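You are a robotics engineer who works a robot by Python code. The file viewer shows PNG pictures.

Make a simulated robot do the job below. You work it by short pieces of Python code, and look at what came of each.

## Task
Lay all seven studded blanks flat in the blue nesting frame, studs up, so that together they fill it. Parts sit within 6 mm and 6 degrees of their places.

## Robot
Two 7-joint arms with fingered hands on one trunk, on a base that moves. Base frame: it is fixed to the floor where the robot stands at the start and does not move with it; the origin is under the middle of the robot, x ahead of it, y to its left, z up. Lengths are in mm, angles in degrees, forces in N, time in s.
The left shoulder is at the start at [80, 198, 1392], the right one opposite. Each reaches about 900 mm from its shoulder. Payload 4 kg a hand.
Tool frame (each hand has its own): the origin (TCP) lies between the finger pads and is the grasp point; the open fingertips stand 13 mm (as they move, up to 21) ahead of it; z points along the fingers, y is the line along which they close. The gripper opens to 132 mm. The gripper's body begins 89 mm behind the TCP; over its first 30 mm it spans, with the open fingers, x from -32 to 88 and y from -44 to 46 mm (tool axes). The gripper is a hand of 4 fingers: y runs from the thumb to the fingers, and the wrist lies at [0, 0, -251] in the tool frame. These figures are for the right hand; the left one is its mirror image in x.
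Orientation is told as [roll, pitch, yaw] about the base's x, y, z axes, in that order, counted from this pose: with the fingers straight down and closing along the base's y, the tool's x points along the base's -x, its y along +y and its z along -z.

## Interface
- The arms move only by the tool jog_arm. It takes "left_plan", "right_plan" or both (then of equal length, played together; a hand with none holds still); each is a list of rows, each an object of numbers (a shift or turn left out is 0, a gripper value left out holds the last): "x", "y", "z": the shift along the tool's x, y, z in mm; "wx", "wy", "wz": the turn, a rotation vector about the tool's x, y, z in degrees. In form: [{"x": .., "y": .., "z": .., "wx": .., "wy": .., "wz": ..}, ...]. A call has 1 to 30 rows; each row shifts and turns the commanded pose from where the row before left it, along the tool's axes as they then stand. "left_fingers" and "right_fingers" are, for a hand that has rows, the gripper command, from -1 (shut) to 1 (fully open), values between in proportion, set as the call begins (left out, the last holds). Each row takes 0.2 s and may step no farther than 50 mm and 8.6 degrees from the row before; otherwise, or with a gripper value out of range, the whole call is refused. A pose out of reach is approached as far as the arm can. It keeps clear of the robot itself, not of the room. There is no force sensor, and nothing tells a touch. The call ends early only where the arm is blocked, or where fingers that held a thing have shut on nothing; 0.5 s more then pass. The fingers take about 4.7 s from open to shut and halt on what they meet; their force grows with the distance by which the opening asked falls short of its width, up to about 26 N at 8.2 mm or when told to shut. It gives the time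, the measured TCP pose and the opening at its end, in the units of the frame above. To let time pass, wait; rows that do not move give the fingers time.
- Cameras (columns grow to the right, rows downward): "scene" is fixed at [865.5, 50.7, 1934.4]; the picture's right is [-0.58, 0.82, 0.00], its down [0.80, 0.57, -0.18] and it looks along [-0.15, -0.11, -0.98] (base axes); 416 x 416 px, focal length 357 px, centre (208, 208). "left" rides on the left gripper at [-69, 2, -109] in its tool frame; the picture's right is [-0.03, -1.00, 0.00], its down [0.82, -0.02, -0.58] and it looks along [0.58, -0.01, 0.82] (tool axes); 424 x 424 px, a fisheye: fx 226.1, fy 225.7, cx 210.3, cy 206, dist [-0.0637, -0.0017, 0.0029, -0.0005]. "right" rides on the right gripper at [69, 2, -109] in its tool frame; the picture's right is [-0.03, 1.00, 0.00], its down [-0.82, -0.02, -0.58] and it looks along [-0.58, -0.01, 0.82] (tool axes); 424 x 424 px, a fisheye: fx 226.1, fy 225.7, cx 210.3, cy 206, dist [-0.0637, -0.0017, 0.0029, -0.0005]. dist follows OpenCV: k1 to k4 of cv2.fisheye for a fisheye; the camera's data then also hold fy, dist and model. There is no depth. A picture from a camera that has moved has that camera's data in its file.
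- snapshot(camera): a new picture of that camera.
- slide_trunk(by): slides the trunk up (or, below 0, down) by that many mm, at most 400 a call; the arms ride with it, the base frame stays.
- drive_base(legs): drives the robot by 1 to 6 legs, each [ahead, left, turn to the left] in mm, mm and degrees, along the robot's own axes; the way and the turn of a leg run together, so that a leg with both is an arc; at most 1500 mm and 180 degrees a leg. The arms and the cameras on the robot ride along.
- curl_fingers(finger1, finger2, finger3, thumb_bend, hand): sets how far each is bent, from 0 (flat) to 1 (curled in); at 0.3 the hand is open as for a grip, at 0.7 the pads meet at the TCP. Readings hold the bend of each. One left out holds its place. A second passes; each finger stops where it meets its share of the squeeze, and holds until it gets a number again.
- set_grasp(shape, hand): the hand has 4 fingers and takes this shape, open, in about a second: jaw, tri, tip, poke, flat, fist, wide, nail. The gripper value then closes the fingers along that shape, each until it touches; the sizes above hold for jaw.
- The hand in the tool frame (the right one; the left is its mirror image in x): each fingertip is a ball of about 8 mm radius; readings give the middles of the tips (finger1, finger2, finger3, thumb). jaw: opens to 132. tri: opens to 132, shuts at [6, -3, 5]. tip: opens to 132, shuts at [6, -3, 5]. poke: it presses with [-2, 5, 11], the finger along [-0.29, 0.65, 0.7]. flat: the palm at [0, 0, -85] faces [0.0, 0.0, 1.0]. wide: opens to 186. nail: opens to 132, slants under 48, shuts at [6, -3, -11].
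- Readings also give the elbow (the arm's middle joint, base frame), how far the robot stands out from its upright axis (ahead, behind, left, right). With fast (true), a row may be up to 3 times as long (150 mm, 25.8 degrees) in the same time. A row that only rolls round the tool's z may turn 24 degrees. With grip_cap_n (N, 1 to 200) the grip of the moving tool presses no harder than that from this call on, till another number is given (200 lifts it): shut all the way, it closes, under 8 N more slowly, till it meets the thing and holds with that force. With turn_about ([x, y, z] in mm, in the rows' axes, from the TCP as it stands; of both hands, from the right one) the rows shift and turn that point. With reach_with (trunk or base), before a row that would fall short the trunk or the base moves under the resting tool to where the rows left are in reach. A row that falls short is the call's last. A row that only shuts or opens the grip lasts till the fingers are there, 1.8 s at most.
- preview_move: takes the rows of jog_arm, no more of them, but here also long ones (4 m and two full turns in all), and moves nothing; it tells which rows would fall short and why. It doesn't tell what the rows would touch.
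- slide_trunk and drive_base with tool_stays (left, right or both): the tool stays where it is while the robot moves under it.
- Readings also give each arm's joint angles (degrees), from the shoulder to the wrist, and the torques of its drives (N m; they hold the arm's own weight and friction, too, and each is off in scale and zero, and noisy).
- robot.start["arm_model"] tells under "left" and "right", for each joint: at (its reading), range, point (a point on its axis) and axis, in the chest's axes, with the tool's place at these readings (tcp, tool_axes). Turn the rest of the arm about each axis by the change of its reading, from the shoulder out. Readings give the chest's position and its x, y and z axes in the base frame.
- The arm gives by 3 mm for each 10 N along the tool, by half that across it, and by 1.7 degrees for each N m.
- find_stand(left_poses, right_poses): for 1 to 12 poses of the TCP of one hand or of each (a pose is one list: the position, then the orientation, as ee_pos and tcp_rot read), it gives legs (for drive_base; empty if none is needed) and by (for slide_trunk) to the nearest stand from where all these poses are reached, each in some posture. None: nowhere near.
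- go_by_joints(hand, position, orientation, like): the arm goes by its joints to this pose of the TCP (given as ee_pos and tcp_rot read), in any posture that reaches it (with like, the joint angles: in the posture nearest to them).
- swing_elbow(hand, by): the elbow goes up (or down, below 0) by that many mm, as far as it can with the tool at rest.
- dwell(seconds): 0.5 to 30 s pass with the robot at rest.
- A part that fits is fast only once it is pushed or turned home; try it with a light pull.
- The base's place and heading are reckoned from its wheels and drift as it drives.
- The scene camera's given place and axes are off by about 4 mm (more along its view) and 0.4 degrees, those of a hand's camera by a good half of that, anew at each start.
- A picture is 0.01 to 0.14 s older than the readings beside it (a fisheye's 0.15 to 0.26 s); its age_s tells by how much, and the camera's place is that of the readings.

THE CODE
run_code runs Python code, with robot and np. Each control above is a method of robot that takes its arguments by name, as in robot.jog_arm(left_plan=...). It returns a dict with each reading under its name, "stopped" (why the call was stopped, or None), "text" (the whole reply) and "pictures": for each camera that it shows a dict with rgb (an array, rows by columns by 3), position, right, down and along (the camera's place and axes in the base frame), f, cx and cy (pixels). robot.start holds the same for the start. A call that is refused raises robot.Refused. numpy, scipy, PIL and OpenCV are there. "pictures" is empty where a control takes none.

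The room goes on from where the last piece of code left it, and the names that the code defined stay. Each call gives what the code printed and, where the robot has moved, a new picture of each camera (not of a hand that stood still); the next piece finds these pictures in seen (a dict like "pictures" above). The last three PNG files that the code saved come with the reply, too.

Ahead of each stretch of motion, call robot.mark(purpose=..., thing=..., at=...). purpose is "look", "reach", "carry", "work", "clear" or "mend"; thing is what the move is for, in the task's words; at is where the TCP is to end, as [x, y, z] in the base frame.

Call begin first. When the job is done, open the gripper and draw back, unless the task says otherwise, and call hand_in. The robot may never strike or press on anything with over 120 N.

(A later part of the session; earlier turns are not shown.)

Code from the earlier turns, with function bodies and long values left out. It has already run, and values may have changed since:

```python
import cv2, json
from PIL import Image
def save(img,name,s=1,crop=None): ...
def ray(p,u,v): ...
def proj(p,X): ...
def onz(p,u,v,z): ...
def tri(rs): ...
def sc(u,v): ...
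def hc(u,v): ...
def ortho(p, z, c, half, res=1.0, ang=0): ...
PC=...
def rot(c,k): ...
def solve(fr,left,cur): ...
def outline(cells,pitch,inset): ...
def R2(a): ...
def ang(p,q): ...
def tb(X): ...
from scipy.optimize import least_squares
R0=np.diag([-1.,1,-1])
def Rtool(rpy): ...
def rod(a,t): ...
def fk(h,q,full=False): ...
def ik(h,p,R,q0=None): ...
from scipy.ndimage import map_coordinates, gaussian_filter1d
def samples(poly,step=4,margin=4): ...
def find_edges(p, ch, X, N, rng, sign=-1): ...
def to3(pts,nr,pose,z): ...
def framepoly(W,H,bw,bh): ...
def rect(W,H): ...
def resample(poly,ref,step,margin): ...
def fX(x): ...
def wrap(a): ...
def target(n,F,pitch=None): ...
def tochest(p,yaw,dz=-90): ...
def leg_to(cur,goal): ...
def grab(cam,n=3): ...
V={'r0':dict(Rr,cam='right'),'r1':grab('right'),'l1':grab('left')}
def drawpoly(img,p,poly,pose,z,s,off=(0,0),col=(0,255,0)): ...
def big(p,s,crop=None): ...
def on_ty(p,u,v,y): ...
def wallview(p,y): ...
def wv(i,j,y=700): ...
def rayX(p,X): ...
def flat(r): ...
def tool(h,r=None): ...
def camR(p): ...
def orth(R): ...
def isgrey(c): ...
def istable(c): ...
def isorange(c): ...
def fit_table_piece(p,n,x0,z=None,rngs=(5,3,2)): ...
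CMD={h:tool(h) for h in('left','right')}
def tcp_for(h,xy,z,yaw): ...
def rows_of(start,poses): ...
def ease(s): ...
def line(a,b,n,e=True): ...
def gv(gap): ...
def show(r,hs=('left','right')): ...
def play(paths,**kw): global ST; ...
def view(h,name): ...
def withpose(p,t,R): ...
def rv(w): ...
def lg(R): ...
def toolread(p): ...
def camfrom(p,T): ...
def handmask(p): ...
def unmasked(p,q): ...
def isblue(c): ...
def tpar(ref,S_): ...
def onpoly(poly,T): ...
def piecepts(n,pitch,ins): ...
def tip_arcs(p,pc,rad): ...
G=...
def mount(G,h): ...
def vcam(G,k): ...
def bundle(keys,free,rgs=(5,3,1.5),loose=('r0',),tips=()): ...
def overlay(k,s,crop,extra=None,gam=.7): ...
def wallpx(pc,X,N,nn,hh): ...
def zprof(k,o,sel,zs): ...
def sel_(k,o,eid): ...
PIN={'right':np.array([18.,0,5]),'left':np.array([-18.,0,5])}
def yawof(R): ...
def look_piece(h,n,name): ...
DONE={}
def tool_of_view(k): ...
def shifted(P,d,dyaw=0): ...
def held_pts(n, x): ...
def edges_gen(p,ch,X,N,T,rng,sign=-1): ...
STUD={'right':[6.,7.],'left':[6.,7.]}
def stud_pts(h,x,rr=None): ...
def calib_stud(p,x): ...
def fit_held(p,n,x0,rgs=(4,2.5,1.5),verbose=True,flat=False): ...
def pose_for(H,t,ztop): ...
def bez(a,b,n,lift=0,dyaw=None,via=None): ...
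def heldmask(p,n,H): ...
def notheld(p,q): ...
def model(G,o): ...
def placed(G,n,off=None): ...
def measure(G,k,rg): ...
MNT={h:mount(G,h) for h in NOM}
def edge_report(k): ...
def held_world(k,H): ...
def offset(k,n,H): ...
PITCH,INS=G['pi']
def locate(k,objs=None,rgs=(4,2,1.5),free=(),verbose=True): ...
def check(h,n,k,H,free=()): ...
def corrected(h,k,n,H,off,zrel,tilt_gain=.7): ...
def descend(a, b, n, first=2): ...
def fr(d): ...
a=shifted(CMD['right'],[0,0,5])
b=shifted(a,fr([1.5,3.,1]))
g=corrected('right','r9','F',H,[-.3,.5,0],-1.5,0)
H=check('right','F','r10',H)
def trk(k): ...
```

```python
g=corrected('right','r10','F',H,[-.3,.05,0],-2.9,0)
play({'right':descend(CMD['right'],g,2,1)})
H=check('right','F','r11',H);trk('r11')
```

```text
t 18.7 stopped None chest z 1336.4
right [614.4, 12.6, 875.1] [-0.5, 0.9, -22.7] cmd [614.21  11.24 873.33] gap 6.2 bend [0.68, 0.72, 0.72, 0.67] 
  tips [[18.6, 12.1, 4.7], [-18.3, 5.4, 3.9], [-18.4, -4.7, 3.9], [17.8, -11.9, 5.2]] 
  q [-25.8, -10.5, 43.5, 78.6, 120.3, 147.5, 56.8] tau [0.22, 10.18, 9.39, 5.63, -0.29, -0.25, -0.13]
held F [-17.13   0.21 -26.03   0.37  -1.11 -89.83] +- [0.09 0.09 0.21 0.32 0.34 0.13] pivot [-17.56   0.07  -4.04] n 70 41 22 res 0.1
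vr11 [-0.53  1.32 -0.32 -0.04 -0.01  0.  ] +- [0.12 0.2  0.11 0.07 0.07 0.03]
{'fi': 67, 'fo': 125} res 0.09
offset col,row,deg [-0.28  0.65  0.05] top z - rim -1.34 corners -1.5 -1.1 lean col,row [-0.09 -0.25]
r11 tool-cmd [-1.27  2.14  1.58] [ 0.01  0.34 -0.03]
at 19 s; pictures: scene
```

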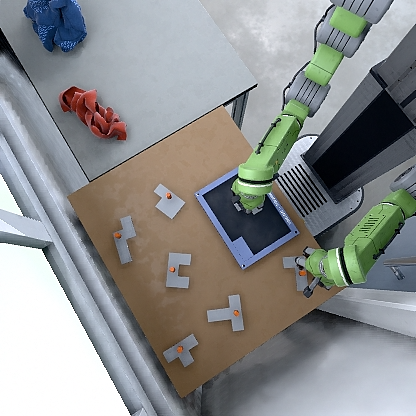

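```python
G['zp']=np.array([-1.2])
play({'right':[shifted(CMD['right'],fr([0,-.1,1.8]))]})
H=check('right','F','r12',H);trk('r12')
```

```text
t 19.0 stopped None chest z 1336.3
right [614.2, 12.7, 875.4] [-0.5, 1.0, -22.7] cmd [614.12  11.27 875.13] gap 6.2 bend [0.68, 0.72, 0.72, 0.67] 
  tips [[18.6, 12.1, 4.7], [-18.3, 5.4, 3.9], [-18.4, -4.7, 3.9], [17.8, -11.9, 5.2]] 
  q [-25.8, -10.6, 43.8, 78.5, 120.1, 147.8, 56.6] tau [0.25, 11.13, 10.36, 6.49, -0.2, -0.06, -0.12]
held F [-17.3    0.35 -25.9    0.03  -0.93 -89.9 ] +- [0.08 0.08 0.2  0.29 0.3  0.12] pivot [-17.66   0.34  -3.9 ] n 71 42 22 res 0.07
vr12 [-0.46  1.64 -1.25 -0.05 -0.01 -0.01] +- [0.12 0.2  0.11 0.07 0.07 0.03]
{'fi': 67, 'fo': 125} res 0.07
offset col,row,deg [-0.49  0.68 -0.03] top z - rim -1.33 corners -1.8 -0.9 lean col,row [-0.47  0.06]
r12 tool-cmd [-0.89  2.1  -0.38] [ 0.03  0.48 -0.04]
at 19 s; pictures: scene
```

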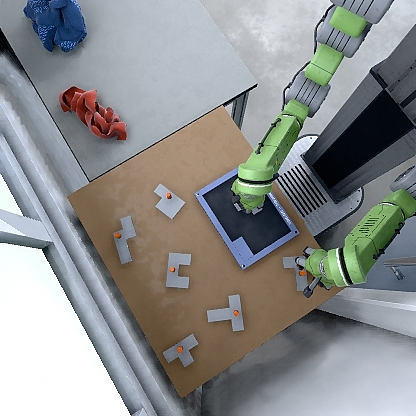

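```python
play({'right':[shifted(CMD['right'],fr([0,-.7,.7]))]})
H=check('right','F','r13',H);trk('r13')
```

```text
t 19.7 stopped None chest z 1334.6
right [614.0, 13.6, 876.0] [-0.5, 0.9, -22.7] cmd [613.47  11.54 875.83] gap 6.2 bend [0.68, 0.72, 0.72, 0.67] 
  tips [[18.6, 12.1, 4.7], [-18.3, 5.4, 3.9], [-18.4, -4.7, 3.9], [17.8, -11.9, 5.2]] 
  q [-25.8, -10.8, 44.0, 78.6, 119.9, 147.9, 56.5] tau [-0.76, 10.88, 10.78, 7.44, 0.11, -0.05, -0.03]
held F [-17.31   0.36 -26.26   0.81  -1.17 -89.77] +- [0.08 0.08 0.2  0.3  0.29 0.11] pivot [-17.75   0.05  -4.27] n 70 41 22 res 0.08
vr13 [-0.82  1.19 -0.38 -0.03  0.02 -0.03] +- [0.12 0.2  0.11 0.07 0.07 0.03]
{'fi': 67, 'fo': 125} res 0.07
offset col,row,deg [-0.28  0.51  0.07] top z - rim -0.78 corners -1.2 -0.5 lean col,row [ 0.29 -0.23]
r13 tool-cmd [-0.52  1.67 -0.15] [-0.01  0.43 -0.07]
at 20 s; pictures: scene
```

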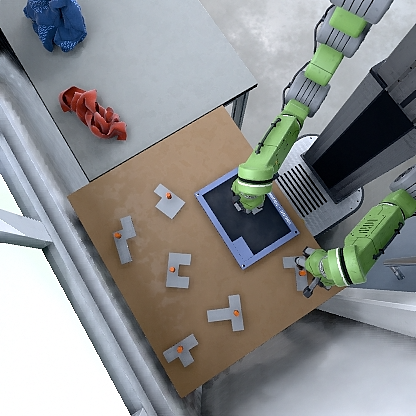

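```python
play({'right':[shifted(CMD['right'],fr([0,-.55,0]))]})
H=check('right','F','r14',H);trk('r14')
```

```text
t 20.2 stopped None chest z 1334.7
right [612.3, 13.2, 877.8] [-0.5, 0.8, -22.7] cmd [612.96  11.75 875.83] gap 6.3 bend [0.68, 0.72, 0.72, 0.67] 
  tips [[18.6, 12.1, 4.7], [-18.3, 5.4, 3.9], [-18.4, -4.7, 3.9], [17.8, -11.9, 5.2]] 
  q [-25.9, -11.0, 44.1, 78.8, 119.8, 148.1, 56.5] tau [-0.6, 11.11, 11.24, 7.41, -0.05, 0.12, -0.1]
held F [-17.18   0.32 -26.3    0.48  -1.45 -89.69] +- [0.08 0.1  0.2  0.37 0.32 0.12] pivot [-17.74   0.13  -4.3 ] n 71 42 22 res 0.1
vr14 [-0.05  0.85 -2.35 -0.03  0.05  0.  ] +- [0.12 0.21 0.12 0.07 0.07 0.03]
{'fi': 67, 'fo': 127} res 0.08
offset col,row,deg [-0.21  0.13  0.16] top z - rim -1.09 corners -1.6 -0.6 lean col,row [-0.01 -0.6 ]
r14 tool-cmd [-0.54  1.65 -0.41] [-0.01  0.35 -0.06]
at 20 s; pictures: scene
```

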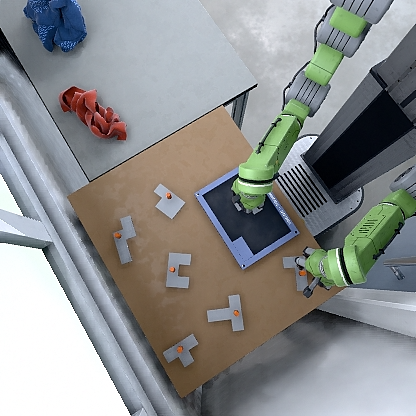

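```python
def release(h,n,gap=26,up=40):
    g=shifted(CMD[h],[0,0,up]);robot.mark(purpose='clear',thing=NAME[n],at=g[0].tolist())
    play({h:[CMD[h]]*4+line(CMD[h],g,4)},**{h+'_fingers':gv(gap)})
NAME={n:s+' studded blank' for n,s in dict(F='F-shaped',L='L-shaped',P='P-shaped',T5='long T-shaped',T4='short T-shaped',U='U-shaped',N='N-shaped').items()}
release('right','F');DONE['F']=1;G['@F']=np.array([-.2,.1,.1])
view('right','r15');locate('r15',['fi','fo','@F'],free=['@F','zp']);trk('r15');edge_report('r15')
Image.fromarray(overlay('r15',4,(55,35,424,300))).save('a.png')
```

```text
t 23.1 stopped None chest z 1334.7
right [612.4, 12.6, 916.0] [-0.5, 0.9, -22.7] cmd [612.96  11.75 915.83] gap 26.3 bend [0.62, 0.62, 0.62, 0.62] 
  tips [[18.1, 21.7, 5.0], [-18.4, 21.2, 5.0], [-18.3, -20.8, 5.3], [17.7, -21.1, 5.1]] 
  q [-25.8, -14.5, 55.6, 74.3, 111.6, 157.6, 48.2] tau [-0.79, 10.12, 10.69, 6.46, -0.05, 0.07, -0.08]
vr15 [ 0.2   1.46 -0.15 -0.02 -0.01 -0.02] +- [0.15 0.22 0.13 0.08 0.08 0.04]
@F [-0.08 -0.1  -0.06] +- [0.17 0.15 0.15]
zp [-0.9] +- [0.34]
{'fi': 77, 'fo': 124, '@F': 94} res 0.09
r15 tool-cmd [-0.52  1.62 -0.75] [ 0.    0.38 -0.07]
r15 fi {0: (59, 0.03), 1: (18, -0.03)}
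r15 fo {0: (54, 0.01), 1: (19, 0.01), 2: (21, 0.02), 3: (30, 0.13)}
r15 @F {0: (20, 0.14), 1: (9, 0.35), 2: (9, -0.69), 3: (20, 0.07), 5: (9, 0.19), 6: (9, 0.26), 7: (9, 0.15), 9: (9, -0.07)}
at 23 s; pictures: scene, right, a.png
```

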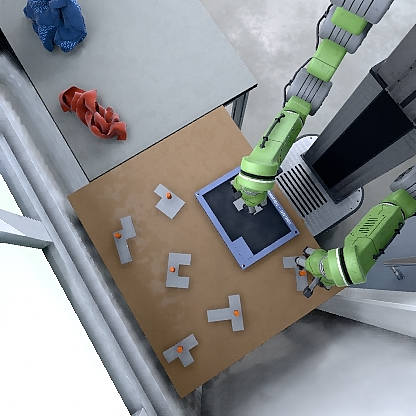

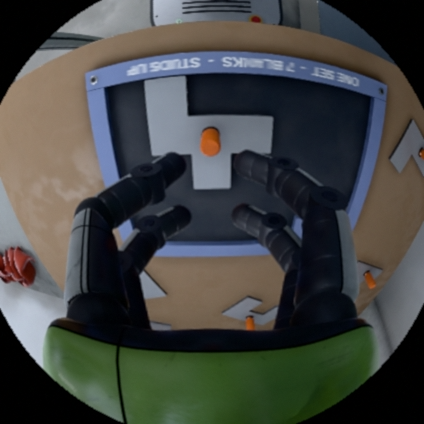

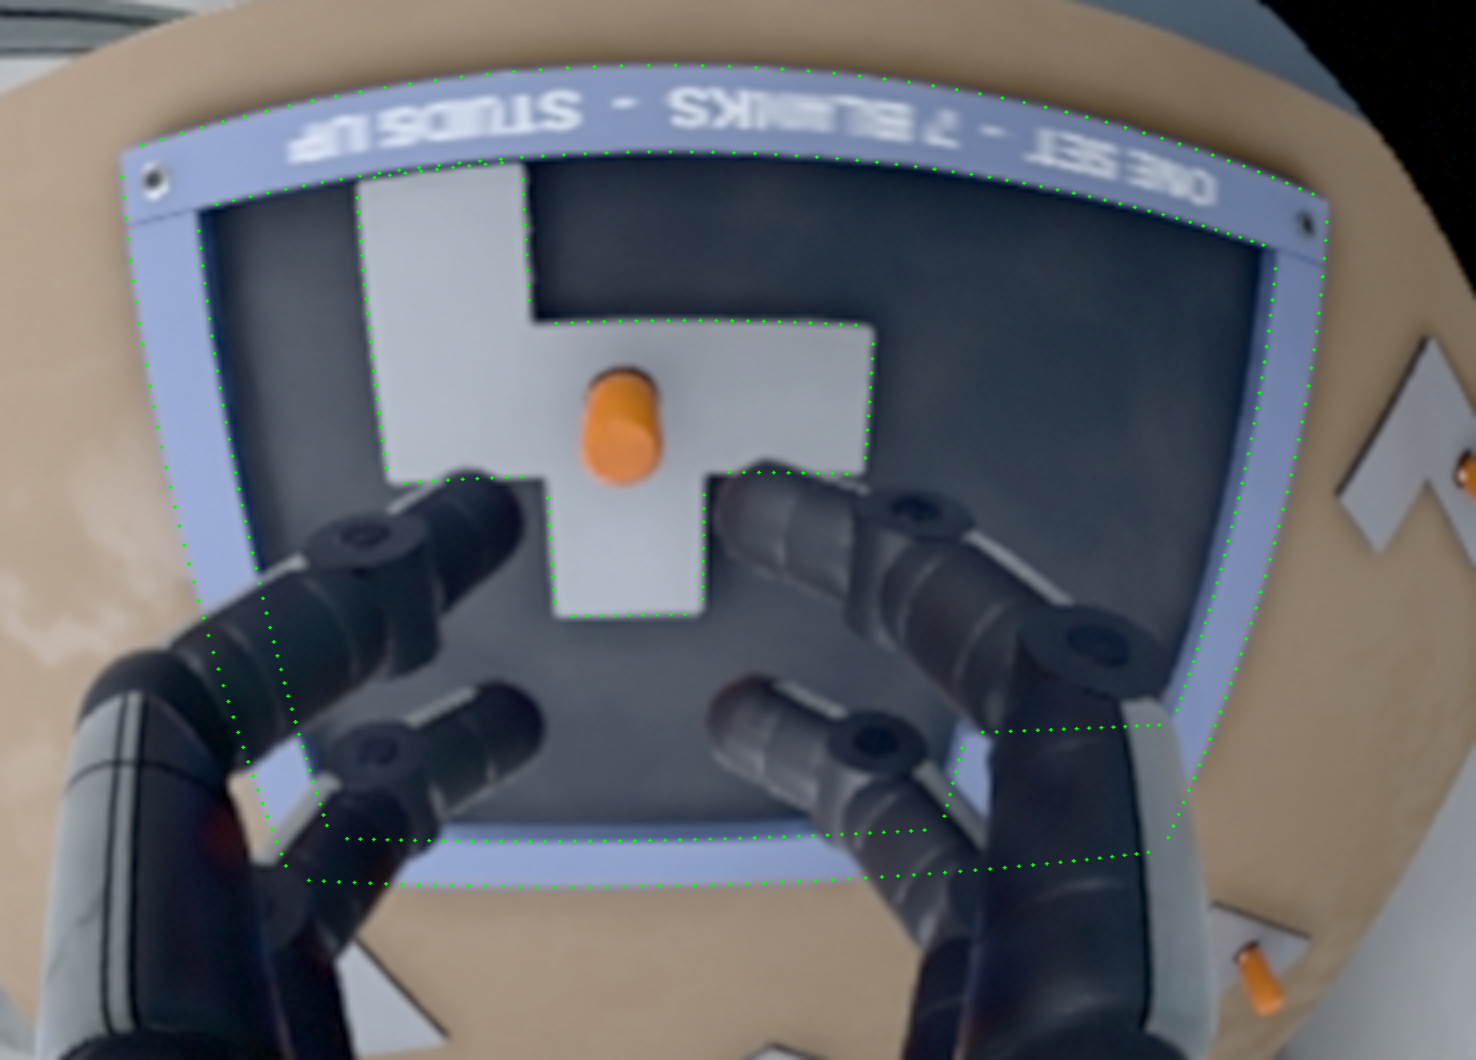

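```python
def inpoly(poly,pts): 
    c=poly.astype(np.float32).reshape(-1,1,2);return np.array([cv2.pointPolygonTest(c,(float(x),float(y)),False)>0 for x,y in pts[:,:2]])
def worldpoly(G,o):
    t=placed(G,o[1:]) if o[0]=='@' else G[o];return outline(PC[o.lstrip('@')],*G['pi'])@R2(t[2]).T+t[:2]
def measure(G,k,rg):
    p=V[k];pc=vcam(G,k);ch=np.asarray(p['rgb'],float)[...,2];out=[]
    pl={o:worldpoly(G,o) for o in p['objs'] if o[0]=='@'};fp=framepoly(*G['fd'][:4])@R2(G['frame'][2]).T+G['frame'][:2]
    for o in p['objs']:
        X,N=model(G,o)
        if p['cam']!='scene' and np.linalg.norm(X.mean(0)-pc['position'])>520:continue
        q,nn,g,ci,co=find_edges(pc,ch,X,N,rg if p['cam']!='scene' else min(rg,2))
        w=wallpx(pc,X,N,nn,7)
        ok=(g>8)&unmasked(p,q)&notheld(p,q)&~isorange(co)&(isblue(ci)&((w<.25)|((g>.2*ci[:,2])&(np.linalg.norm(X-pc['position'],axis=1)<230))) if o[0]=='f' else isgrey(ci*1.2))
        if o=='fi' or o[0]=='@':
            for m,poly in pl.items():
                if m!=o: ok&=~inpoly(poly,X+N*5)
            if o[0]=='@':ok&=inpoly(fp,X+N*5)&((w<.25)|(g>.2*ci[:,2]))
        if ok.sum()>8:out.append((o,ok,q[ok],nn[ok]))
    return out
def grasp_goal(h,n,k,yaw=None):
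    # command that brings the pinch point onto the stud, from view k
    T=tool_of_view(k);pin=T[0]+T[1]@PIN[h]
    return CMD[h][0]+np.r_[G[n][:2],G['zt'][0]+22.3]-pin,CMD[h][1]
def stud_in_tool(k,n):
    T=tool_of_view(k);s=T[1].T@(np.r_[G[n][:2],G['zt'][0]+22.3]-T[0]);d=s-PIN[V[k]['cam']];print('stud - pinch (tool)',d);return d
def table_view(h,k,n,others=()):
    view(h,k);locate(k,['fi','fo',n]+list(others),free=[n]);trk(k);return stud_in_tool(k,n)
gL=grasp_goal('left','L','l3');gR=tcp_for('right',G['P'],900,-65.7)
robot.mark(purpose='reach',thing=NAME['L'],at=gL[0].tolist())
play({'right':bez(CMD['right'],gR,11,4),'left':descend(CMD['left'],gL,11,4)},left_fingers=gv(25))
dL=table_view('left','l4','L');dP=table_view('right','r16','P')
Image.fromarray(np.hstack([overlay('l4',3,(100,20,424,300)),overlay('r16',3,(100,20,424,300))])).save('a.png')
```

```text
t 26.6 stopped None chest z 1335.4
right [742.9, -201.6, 898.9] [-0.2, 0.2, -65.4] cmd [ 742.74 -203.46  900.  ] gap 26.3 bend [0.62, 0.62, 0.62, 0.62] 
  tips [[18.1, 21.7, 5.0], [-18.4, 21.2, 5.0], [-18.3, -20.8, 5.3], [17.7, -21.1, 5.1]] 
  q [-1.7, 30.1, 23.2, 49.5, 133.5, 129.2, 88.7] tau [-0.41, 19.09, 11.74, 6.66, -0.03, 0.11, -0.1]
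left [674.6, 276.4, 871.4] [0.1, 0.0, -6.6] cmd [676.66 276.12 870.94] gap 25.6 bend [0.63, 0.63, 0.63, 0.62] 
  tips [[-17.7, 20.4, 4.2], [18.1, 20.0, 5.0], [18.1, -20.2, 5.5], [-17.9, -19.7, 5.2]] 
  q [7.6, -35.6, 60.0, 84.0, 126.9, 138.8, -135.3] tau [0.01, 5.9, 11.11, 7.0, -0.03, 0.08, 0.08]
vl4 [ 2.72  0.14 -0.76 -0.06  0.03  0.09] +- [0.46 0.31 0.22 0.09 0.09 0.14]
L [ 696.82  274.85 -141.49] +- [0.46 0.29 0.18]
{'fi': 31, 'fo': 30, 'L': 64} res 0.13
l4 tool-cmd [ 1.2   1.11 -0.88] [ 0.03 -0.04  0.09]
stud - pinch (tool) [-1.11 -0.23  0.12]
vr16 [-0.01  0.29 -1.55 -0.01  0.02 -0.01] +- [0.36 0.27 0.25 0.1  0.1  0.16]
P [ 734.55 -186.13  -92.38] +- [0.32 0.26 0.2 ]
{'fo': 22, 'P': 73} res 0.07
r16 tool-cmd [ 0.12  1.55 -2.48] [0.12 0.3  0.28]
stud - pinch (tool) [-0.32 -0.86 27.65]
at 27 s; pictures: scene, right, left, a.png
```

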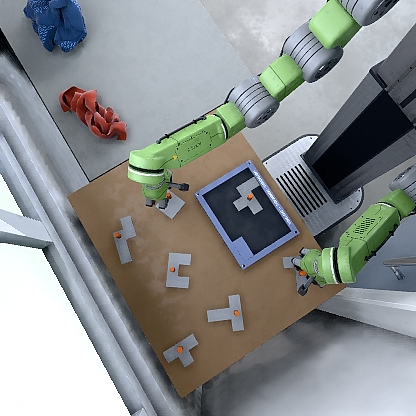

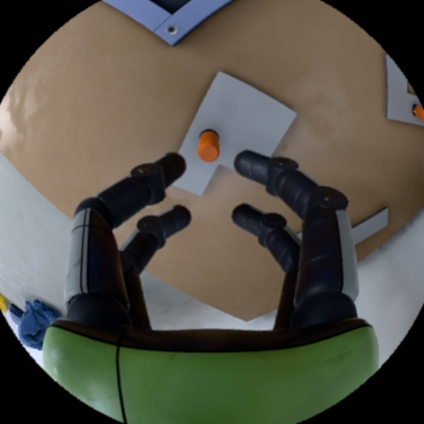

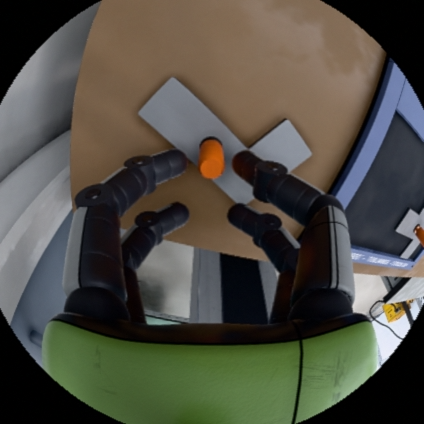

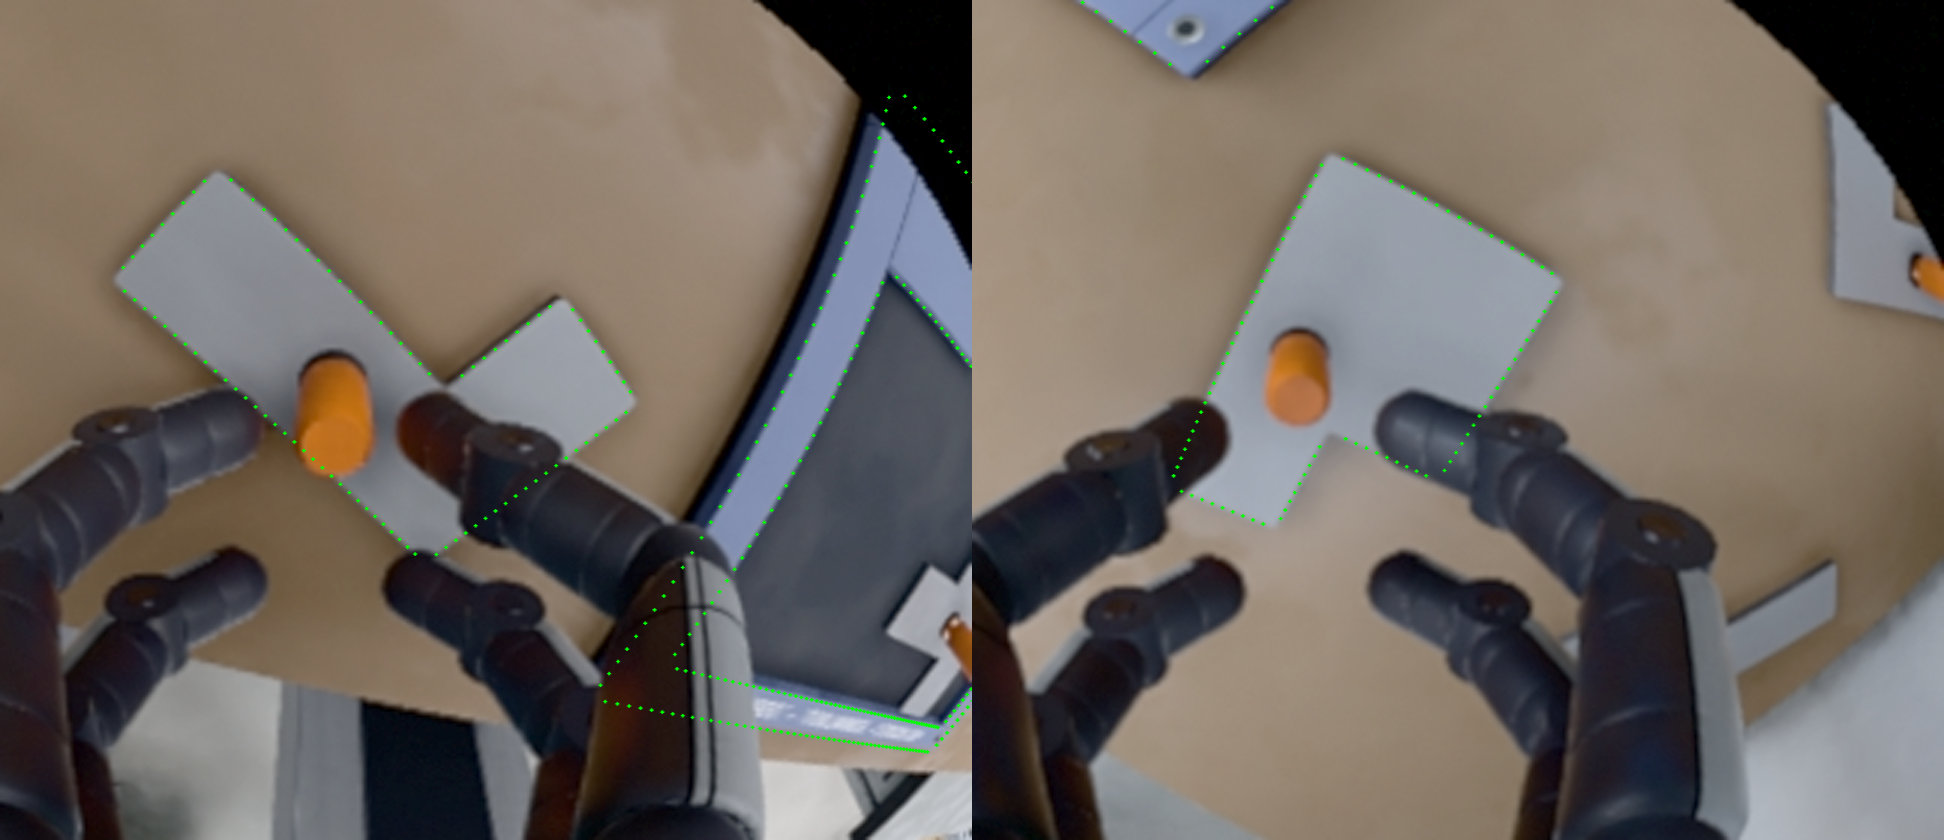

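```python
def tips_seen(k):
    p=dict(V[k]);pc=withpose(p,*MNT[p['cam']]);tp=p['tips'].copy();tp[:,0]=np.sign(tp[:,0])*18;tp[:,2]=5;p['tips']=tp;out=[]
    for f,D,q,nn in tip_arcs(p,pc,7.6):
        if len(q)<8: out.append(None);continue
        r=least_squares(lambda x:np.sum((proj(pc,f+[x[0],x[1],0]+x[2]*D)-q)*nn,1),[0,0,7.6],loss='soft_l1',f_scale=.3)
        out.append((np.round(f[:2]+r.x[:2],2).tolist(),round(r.x[2],2),len(q)))
    print(k,out)
for k in('r3','r4','r16','l3','l4'):tips_seen(k)
```

```text
r3 [([18.38, 26.37], np.float64(8.12), 16), ([-18.34, 26.1], np.float64(7.86), 16), ([-18.49, -25.93], np.float64(7.91), 16), ([18.34, -25.99], np.float64(7.92), 16)]
r4 [([18.32, 19.95], np.float64(7.55), 15), ([-18.29, 20.4], np.float64(7.91), 16), ([-18.28, -20.13], np.float64(7.84), 16), ([18.25, -20.27], np.float64(7.65), 15)]
r16 [([18.2, 21.09], np.float64(7.52), 16), ([-18.64, 21.32], np.float64(7.97), 16), ([-18.77, -20.96], np.float64(7.94), 16), ([17.75, -20.97], np.float64(7.71), 16)]
l3 [([-18.01, 25.84], np.float64(7.4), 16), ([18.51, 26.14], np.float64(7.64), 16), ([18.53, -25.16], np.float64(7.89), 16), ([-17.98, -25.7], np.float64(7.72), 16)]
l4 [([-18.14, 20.95], np.float64(7.69), 8), ([18.34, 20.58], np.float64(7.46), 16), ([18.59, -19.76], np.float64(7.96), 16), ([-17.89, -19.77], np.float64(7.7), 13)]
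at 27 s; pictures: none, as the robot has not moved
```

```python
ims=[]
for k in('r4','r5','l4'):
    p=V[k];h=p['cam'];pc=withpose(p,*MNT[h]);crop=(165,125,255,195);img=(255*(big(p,7,crop)/255.)**.6).astype(np.uint8)
    a=np.linspace(0,6.28,40)
    for z,r_ in((-5,6.5),(27,7)):
        uv=(proj(pc,np.c_[PIN[h][0]+r_*np.cos(a),r_*np.sin(a),0*a+z])-crop[:2]+.5)*7-.5;cv2.polylines(img,[np.round(uv*16).astype(np.int32)],True,(0,255,0),1,cv2.LINE_AA,4)
    uv=(proj(pc,PIN[h]+np.linspace(-24,24,20)[:,None]*[0,1,0])-crop[:2]+.5)*7-.5;cv2.polylines(img,[np.round(uv*16).astype(np.int32)],False,(0,255,255),1,cv2.LINE_AA,4)
    print(k,proj(pc,PIN[h]));ims.append(img)
Image.fromarray(np.hstack(ims)).save('a.png')
```

```text
r4 [209.21 163.86]
r5 [209.21 163.86]
l4 [210.31 162.16]
at 27 s; pictures: a.png
```

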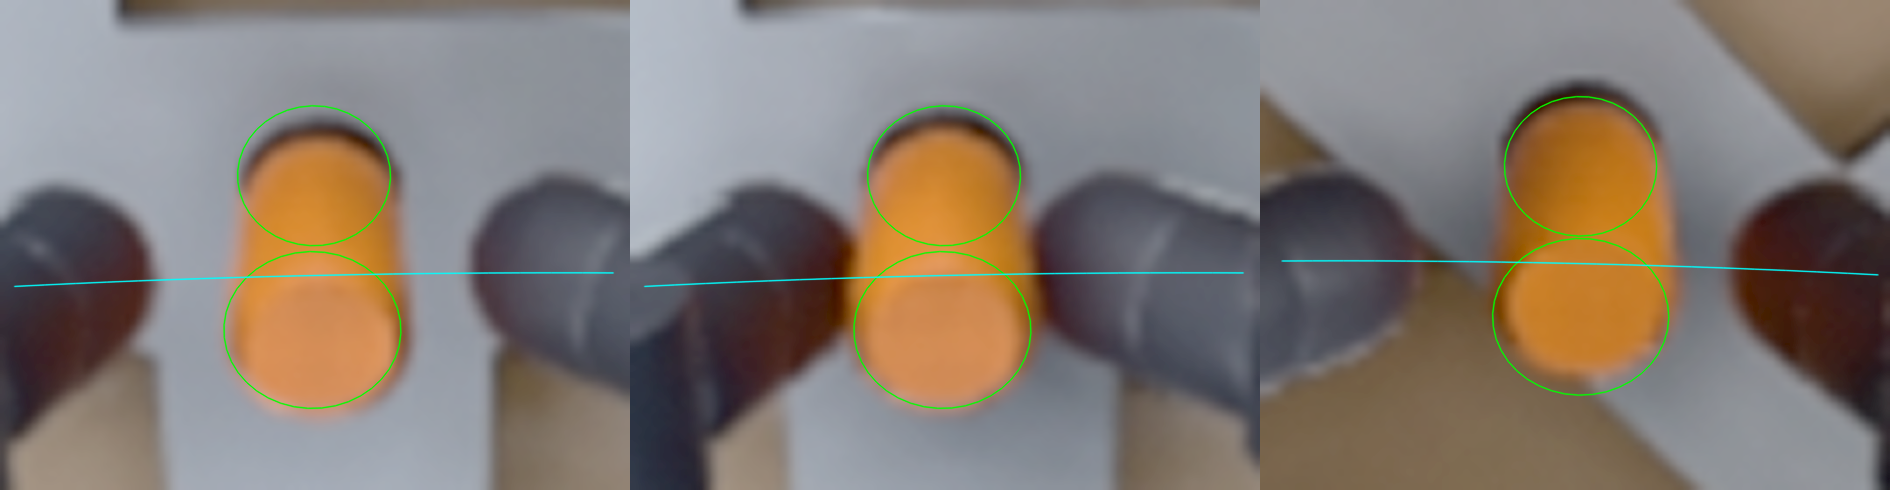

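```python
def H_from_table(k,n):
    T=tool_of_view(k);Ru=T[1]@R0
    return np.r_[Ru.T@(np.r_[G[n][:2],G['zt'][0]]-T[0]),lg(Ru.T@rv([0,0,yawof(T[1])]))[:2],wrap(G[n][2]-yawof(T[1]))]
HL=H_from_table('l4','L');print(HL);calib_stud(V['l4'],HL)
gL=shifted(CMD['left'],CMD['left'][1]@[-1.35,-.4,0]);gR=shifted(grasp_goal('right','P','r16'),[.4,-.2,-.8])
play({'left':[gL]*6,'right':descend(CMD['right'],gR,6,3)},left_fingers=-1,grip_cap_n=20)
HL=fit_held(view('left','l5'),'L',HL);dP=table_view('right','r17','P')
```

```text
[  19.09   -0.24  -27.42   -0.03    0.04 -134.99]
stud [5.58 7.25] [-0.97 -0.49 -0.4  -0.35  0.48  0.96  0.83 -0.12  0.1   0.1   0.01 -0.05 -0.12 -0.2   0.1   0.11  0.2  -0.03 -0.08]
t 28.3 stopped None chest z 1335.4
left [676.8, 275.8, 871.2] [0.1, 0.0, -6.6] cmd [677.95 275.57 870.94] gap 7.0 bend [0.68, 0.72, 0.72, 0.67] 
  tips [[-17.7, 10.7, 5.1], [18.2, 5.1, 3.8], [17.6, -4.5, 3.8], [-18.0, -12.4, 5.8]] 
  q [7.6, -35.4, 60.1, 83.8, 126.8, 138.9, -135.4] tau [0.36, 7.76, 11.66, 6.97, -0.05, 0.06, 0.08]
right [742.7, -203.5, 870.6] [-0.3, 0.3, -65.4] cmd [ 742.35 -204.25  871.56] gap 26.3 bend [0.62, 0.62, 0.62, 0.62] 
  tips [[18.1, 21.7, 5.0], [-18.4, 21.2, 5.0], [-18.3, -20.8, 5.3], [17.7, -21.1, 5.1]] 
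  q [-1.6, 31.3, 18.9, 48.7, 137.3, 123.1, 92.4] tau [-0.4, 18.44, 12.05, 7.18, 0.02, 0.02, -0.09]
held L [  19.14   -0.12  -27.16    0.9    -0.22 -135.32] +- [0.07 0.08 0.19 0.29 0.28 0.1 ] pivot [19.06 -0.47 -5.16] n 71 42 21 res 0.07
vr17 [-1.    1.21 -0.01 -0.01  0.01 -0.  ] +- [0.34 0.25 0.22 0.1  0.1  0.17]
P [ 733.83 -185.8   -92.29] +- [0.3  0.24 0.2 ]
{'fo': 17, 'P': 67} res 0.04
r17 tool-cmd [-0.51  1.74 -1.1 ] [0.15 0.45 0.3 ]
stud - pinch (tool) [ 0.49 -0.29  0.61]
at 28 s; pictures: scene, right, left
```

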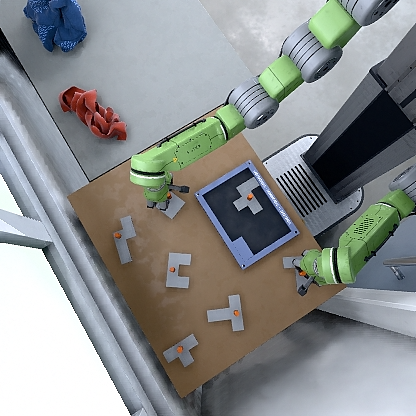

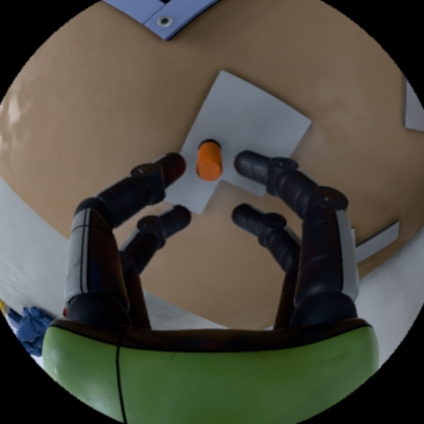

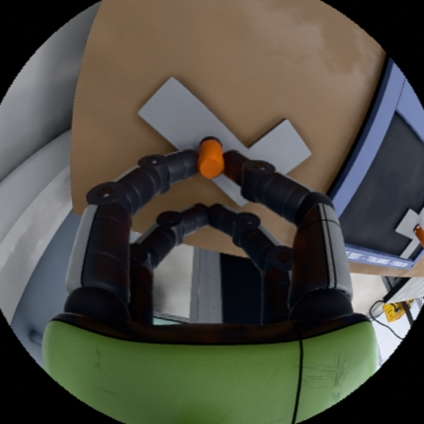

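```python
def trap(n,ramp=3):
    v=np.minimum(np.minimum(np.arange(n)+.6,n-np.arange(n)-.4)/ramp,1);return np.cumsum(v)/v.sum()
def carry(h,a,b,ztop,dyaw=None,nup=4,ndown=5,pre=1,post=2,speed=32,via=None,n=None):
    dy=wrap(yawof(b[1])-yawof(a[1])) if dyaw is None else dyaw+wrap(yawof(b[1])-yawof(a[1])-dyaw)
    rest=lg(b[1]@(rv([0,0,dy])@a[1]).T);pa=a[0]+a[1]@PIN[h];pb=b[0]+b[1]@PIN[h]
    if n is None:
        n=4
        while np.diff(np.r_[0,trap(n)]).max()*max(abs(dy)/8.45,np.linalg.norm((pb-pa)[:2])/speed)>1:n+=1
    s=np.r_[np.zeros(pre),trap(n),np.ones(post)];N=len(s);out=[]
    for i in range(N):
        R=rv(rest*s[i])@rv([0,0,dy*s[i]])@a[1];t=pa+(pb-pa)*s[i]-R@PIN[h]
        if via is not None:t=t+np.r_[via,0]*4*s[i]*(1-s[i])
        t[2]=a[0][2]+(ztop-a[0][2])*ease(min(1,(i+1)/nup))+(b[0][2]-ztop)*ease(np.clip((i+1-(N-ndown))/ndown,0,1))
        out.append((t,R))
    return out
def preview(paths):
    r=robot.preview_move(**{h+'_plan':rows_of(CMD[h],ps) for h,ps in paths.items()});print('preview:',r['text'][:600]);return r
HP=H_from_table('r17','P')
robot.mark(purpose='reach',thing=NAME['P'],at=CMD['right'][0].tolist())
play({'right':[shifted(CMD['right'],CMD['right'][1]@[.5,-.2,0])]*5},right_fingers=-1,grip_cap_n=20)
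HP=fit_held(view('right','r18'),'P',HP)
g=pose_for(HP,placed(G,'P',[-.3,-.3,0]),G['zf'][0]+11);g=shifted(g,[.6,-1.5,0])
path=carry('right',CMD['right'],g,905,160);print(len(path));preview({'right':path})
```

```text
t 31.8 stopped None chest z 1335.4
right [742.2, -202.5, 871.1] [-0.3, 0.2, -65.4] cmd [ 741.96 -203.88  871.56] gap 8.6 bend [0.68, 0.71, 0.71, 0.66] 
  tips [[17.8, 11.5, 4.2], [-17.9, 5.2, 4.1], [-17.9, -4.9, 3.1], [18.1, -11.8, 3.9]] 
  q [-1.6, 30.8, 19.3, 49.1, 137.1, 123.4, 92.2] tau [-0.18, 19.64, 12.41, 7.42, -0.03, 0.08, -0.1]
held P [-17.48   0.18 -27.77   0.59  -0.27 -27.89] +- [0.08 0.07 0.27 0.29 0.24 0.13] pivot [-17.59  -0.05  -5.77] n 57 39 22 res 0.07
25
preview: every row is in reach
right fingertips at the last pose, as now bent (base frame): [[666.0, -53.0, 886.0], [670.0, -16.0, 886.0], [679.0, -15.0, 886.0], [690.0, -50.0, 886.0]]
at 32 s; pictures: scene, right
```

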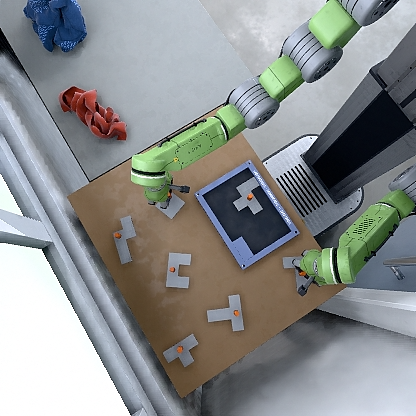

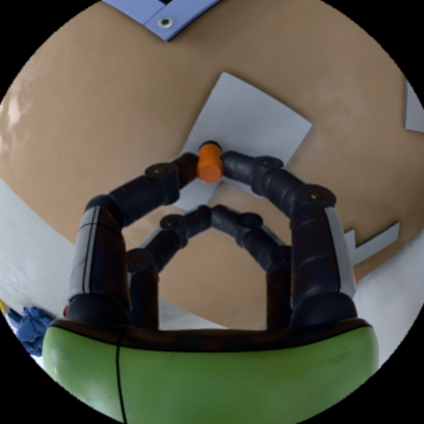

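```python
robot.mark(purpose='carry',thing=NAME['P'],at=(g[0]-[0,0,12]).tolist())
play({'right':path})
HP=check('right','P','r19',HP);trk('r19')
def ov(k,n=None,s=4,crop=(30,0,400,315)):
    ex=None
    if n:
        P,R=held_world(k,V[k]['H']);u,_=piecepts(n,PITCH,INS);ex=np.c_[u,np.zeros(len(u))]@R.T+P
    Image.fromarray(overlay(k,s,crop,ex)).save('a.png')
ov('r19','P')
```

```text
t 37.1 stopped None chest z 1339.4
right [677.0, -33.7, 890.2] [0.1, 0.0, 95.6] cmd [676.5  -34.37 889.25] gap 8.6 bend [0.68, 0.71, 0.71, 0.66] 
  tips [[17.8, 11.5, 4.2], [-17.9, 5.2, 4.1], [-17.9, -4.9, 3.1], [18.1, -11.8, 3.9]] 
  q [-19.3, -5.8, 60.6, 49.3, 132.2, 131.1, -55.8] tau [-0.57, 14.7, 12.86, 7.94, -0.02, -0.11, -0.02]
held P [-17.32  -0.33 -27.92  -0.88  -0.86 -28.53] +- [0.09 0.11 0.24 0.31 0.23 0.14] pivot [-17.65   0.01  -5.92] n 59 42 22 res 0.06
vr19 [ 0.57 -1.22  0.67  0.02 -0.   -0.05] +- [0.1  0.12 0.24 0.08 0.08 0.05]
{'fi': 32, 'fo': 86} res 0.07
offset col,row,deg [ 0.88  1.88 -0.42] top z - rim 12.17 corners 10.9 13.2 lean col,row [ 1.13 -0.28]
r19 tool-cmd [ 0.42 -0.7   1.32] [-0.01  0.1   0.22]
at 37 s; pictures: scene, right, a.png
```

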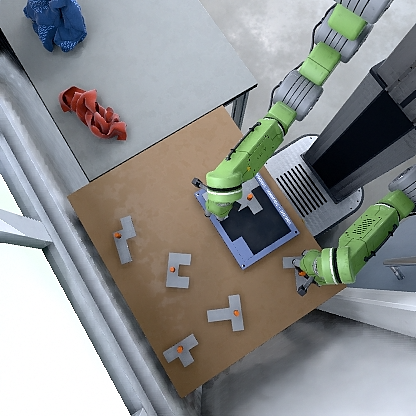

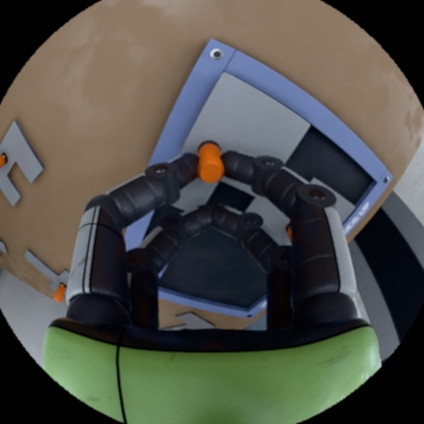

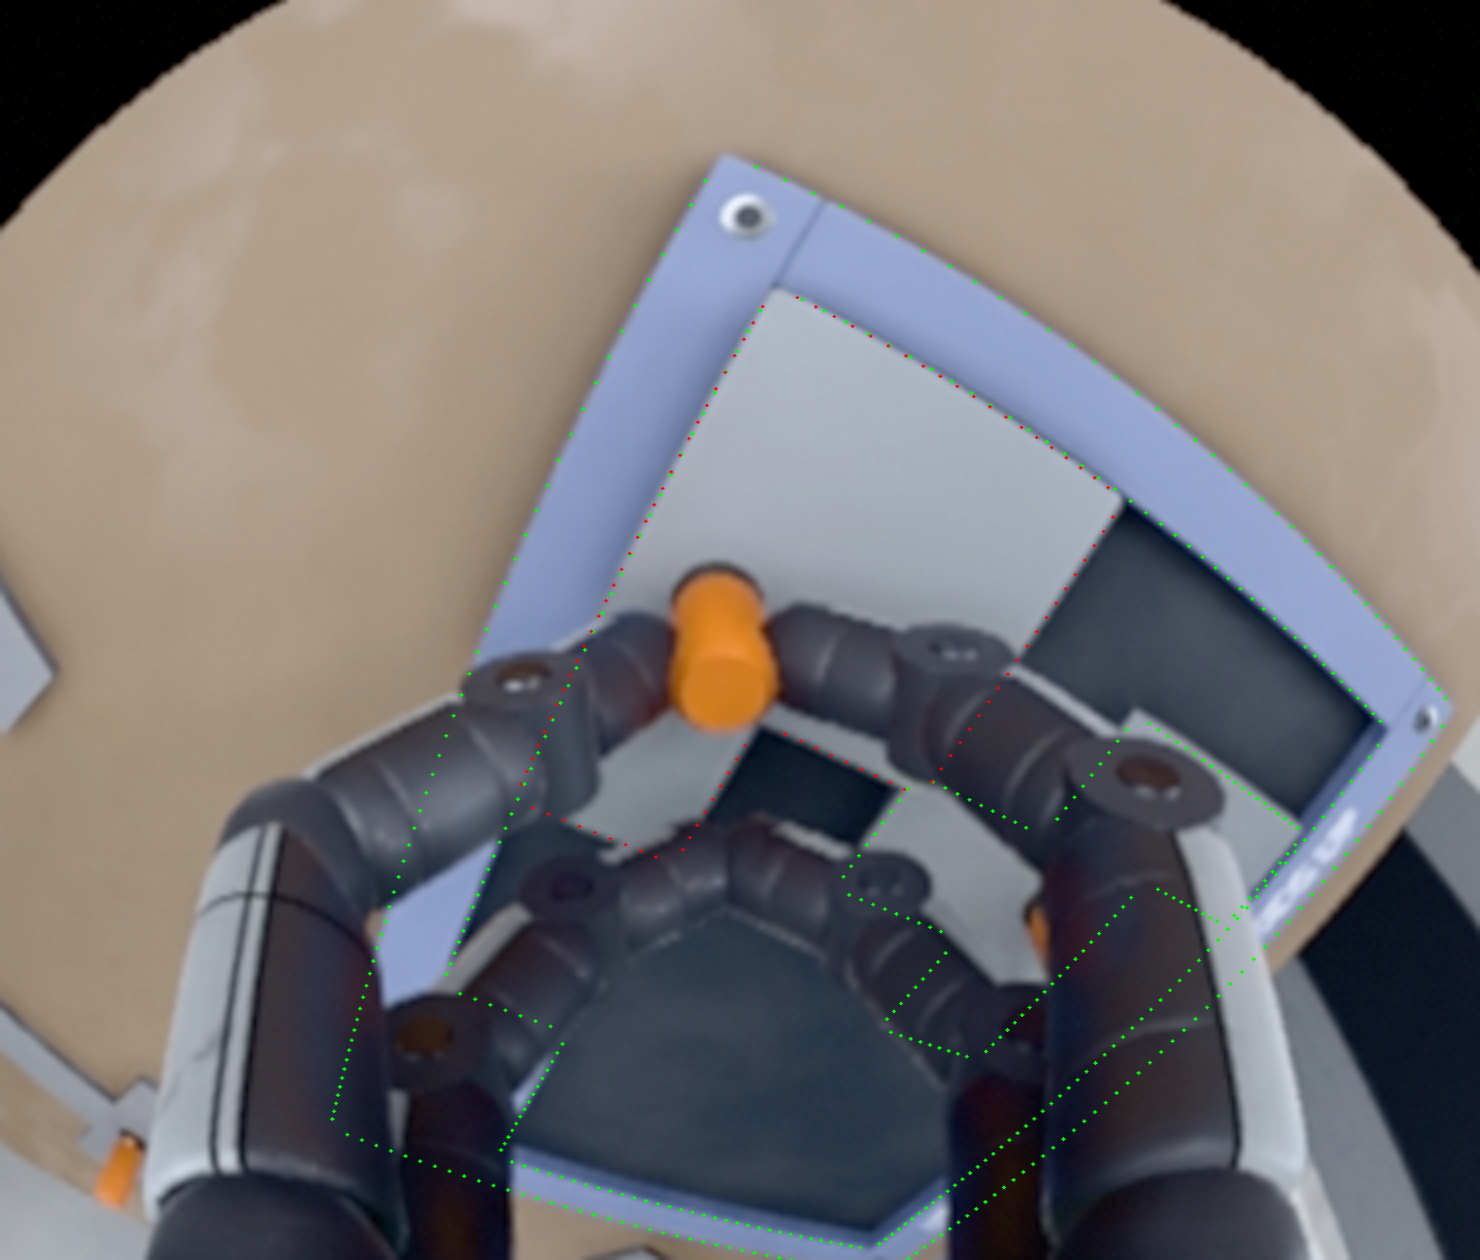

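```python
def fit_held(p,n,x0,rgs=(4,2.5,1.5),verbose=True,tight=False):
    h=p['cam'];pc=camfrom(p,(np.zeros(3),R0));ch=p['rgb'][...,2].astype(float);cr=p['rgb'][...,0].astype(float);x=np.array(x0,float);x0=x.copy()
    piv=lambda x:x[:3]+rv([x[3],x[4],0])@[0,0,22]
    for rg in rgs:
        X,N=held_pts(n,x);q,nn,g,ci,co=find_edges(pc,ch,X,N,rg);q2,_,g2,ci2,co2=find_edges(pc,cr,X,N,rg)
        u=isblue(co2)&(co2[:,2]>.55*ci2[:,2]);q[u],g[u],ci[u],co[u]=q2[u],g2[u],ci2[u],co2[u]
        ok=(g>4)&isgrey(ci*1.4)&~isorange(co)&unmasked(p,q)
        w=wallpx(pc,X,N,nn,4)[ok];vis=w>.15
        Xs,Ns=stud_pts(h,x);qs,ns,gs=edges_gen(pc,ch,Xs,Ns,np.cross([0,0,1.],Ns),rg,1);oks=gs>6
        Qo=qs+ns*3;oks&=isgrey(1.5*np.stack([map_coordinates(p['rgb'][...,c].astype(float),[Qo[:,1],Qo[:,0]],order=1) for c in range(3)],1))
        def ee(x):
            e=np.sum((proj(pc,held_pts(n,x)[0])-q)*nn,1)[ok]
            e=np.where(vis,.75*(e-np.clip(e,-w,.3))+.15*e,e)
            return np.r_[e,np.sum((proj(pc,stud_pts(h,x)[0])-qs)*ns,1)[oks]*.7]
        def f(x):
            e=ee(x);c=.25*rg/1.5
            return np.r_[np.sign(e)*np.sqrt(np.log1p((e/c)**2))*.7,(piv(x)-piv(x0))/(.25 if tight else 1.),(x[3:5]-x0[3:5])/(1 if tight else 4)]
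        r=least_squares(f,x);x=r.x
    if verbose:print('held',n,x,'+-',np.sqrt(np.diag(np.linalg.pinv(r.jac.T@r.jac))),'pivot',piv(x),'n',ok.sum(),(~vis).sum(),oks.sum(),'res',np.median(abs(ee(x))).round(2))
    return x
STUD['left']=[6.1,7.15]
HP=fit_held(V['r19'],'P',HP);offset('r19','P',HP)
g=corrected('right','r19','P',HP,[-.2,-.3,0],6.3,0)
play({'right':descend(CMD['right'],g,3,2)})
HP=check('right','P','r20',HP);trk('r20');edge_report('r20');ov('r20','P')
```

```text
held P [-17.4   -0.37 -27.73  -0.93  -0.8  -28.52] +- [0.09 0.1  0.23 0.32 0.26 0.15] pivot [-17.71  -0.01  -5.73] n 59 41 21 res 0.06
offset col,row,deg [ 0.94  1.96 -0.41] top z - rim 12.36 corners 11.1 13.4 lean col,row [ 1.11 -0.36]
t 38.9 stopped None chest z 1339.4
right [674.3, -32.7, 883.6] [0.1, -0.1, 95.9] cmd [674.76 -32.42 883.19] gap 8.6 bend [0.68, 0.71, 0.71, 0.66] 
  tips [[17.8, 11.5, 4.2], [-17.9, 5.2, 4.1], [-17.9, -4.9, 3.1], [18.1, -11.8, 3.9]] 
  q [-19.5, -6.2, 59.7, 49.8, 133.0, 130.0, -55.3] tau [-0.18, 13.71, 12.97, 7.86, 0.04, -0.08, -0.12]
held P [-17.76  -0.43 -27.    -1.12  -1.02 -28.47] +- [0.09 0.11 0.21 0.29 0.24 0.14] pivot [-18.15   0.    -5.  ] n 59 41 21 res 0.05
vr20 [ 1.31  1.03 -0.05 -0.02  0.03  0.05] +- [0.1  0.12 0.24 0.08 0.08 0.05]
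{'fi': 29, 'fo': 78} res 0.05
offset col,row,deg [-1.24 -0.4   0.01] top z - rim 5.42 corners 3.8 6.8 lean col,row [ 1.44 -0.34]
r20 tool-cmd [ 0.62  0.55 -0.27] [0.08 0.14 0.17]
r20 fi {1: (24, 0.09), 2: (2, 0.08), 4: (3, 0.1)}
r20 fo {0: (8, -0.08), 1: (40, 0.06), 2: (19, 0.03), 3: (11, 0.24)}
at 39 s; pictures: scene, right, a.png
```

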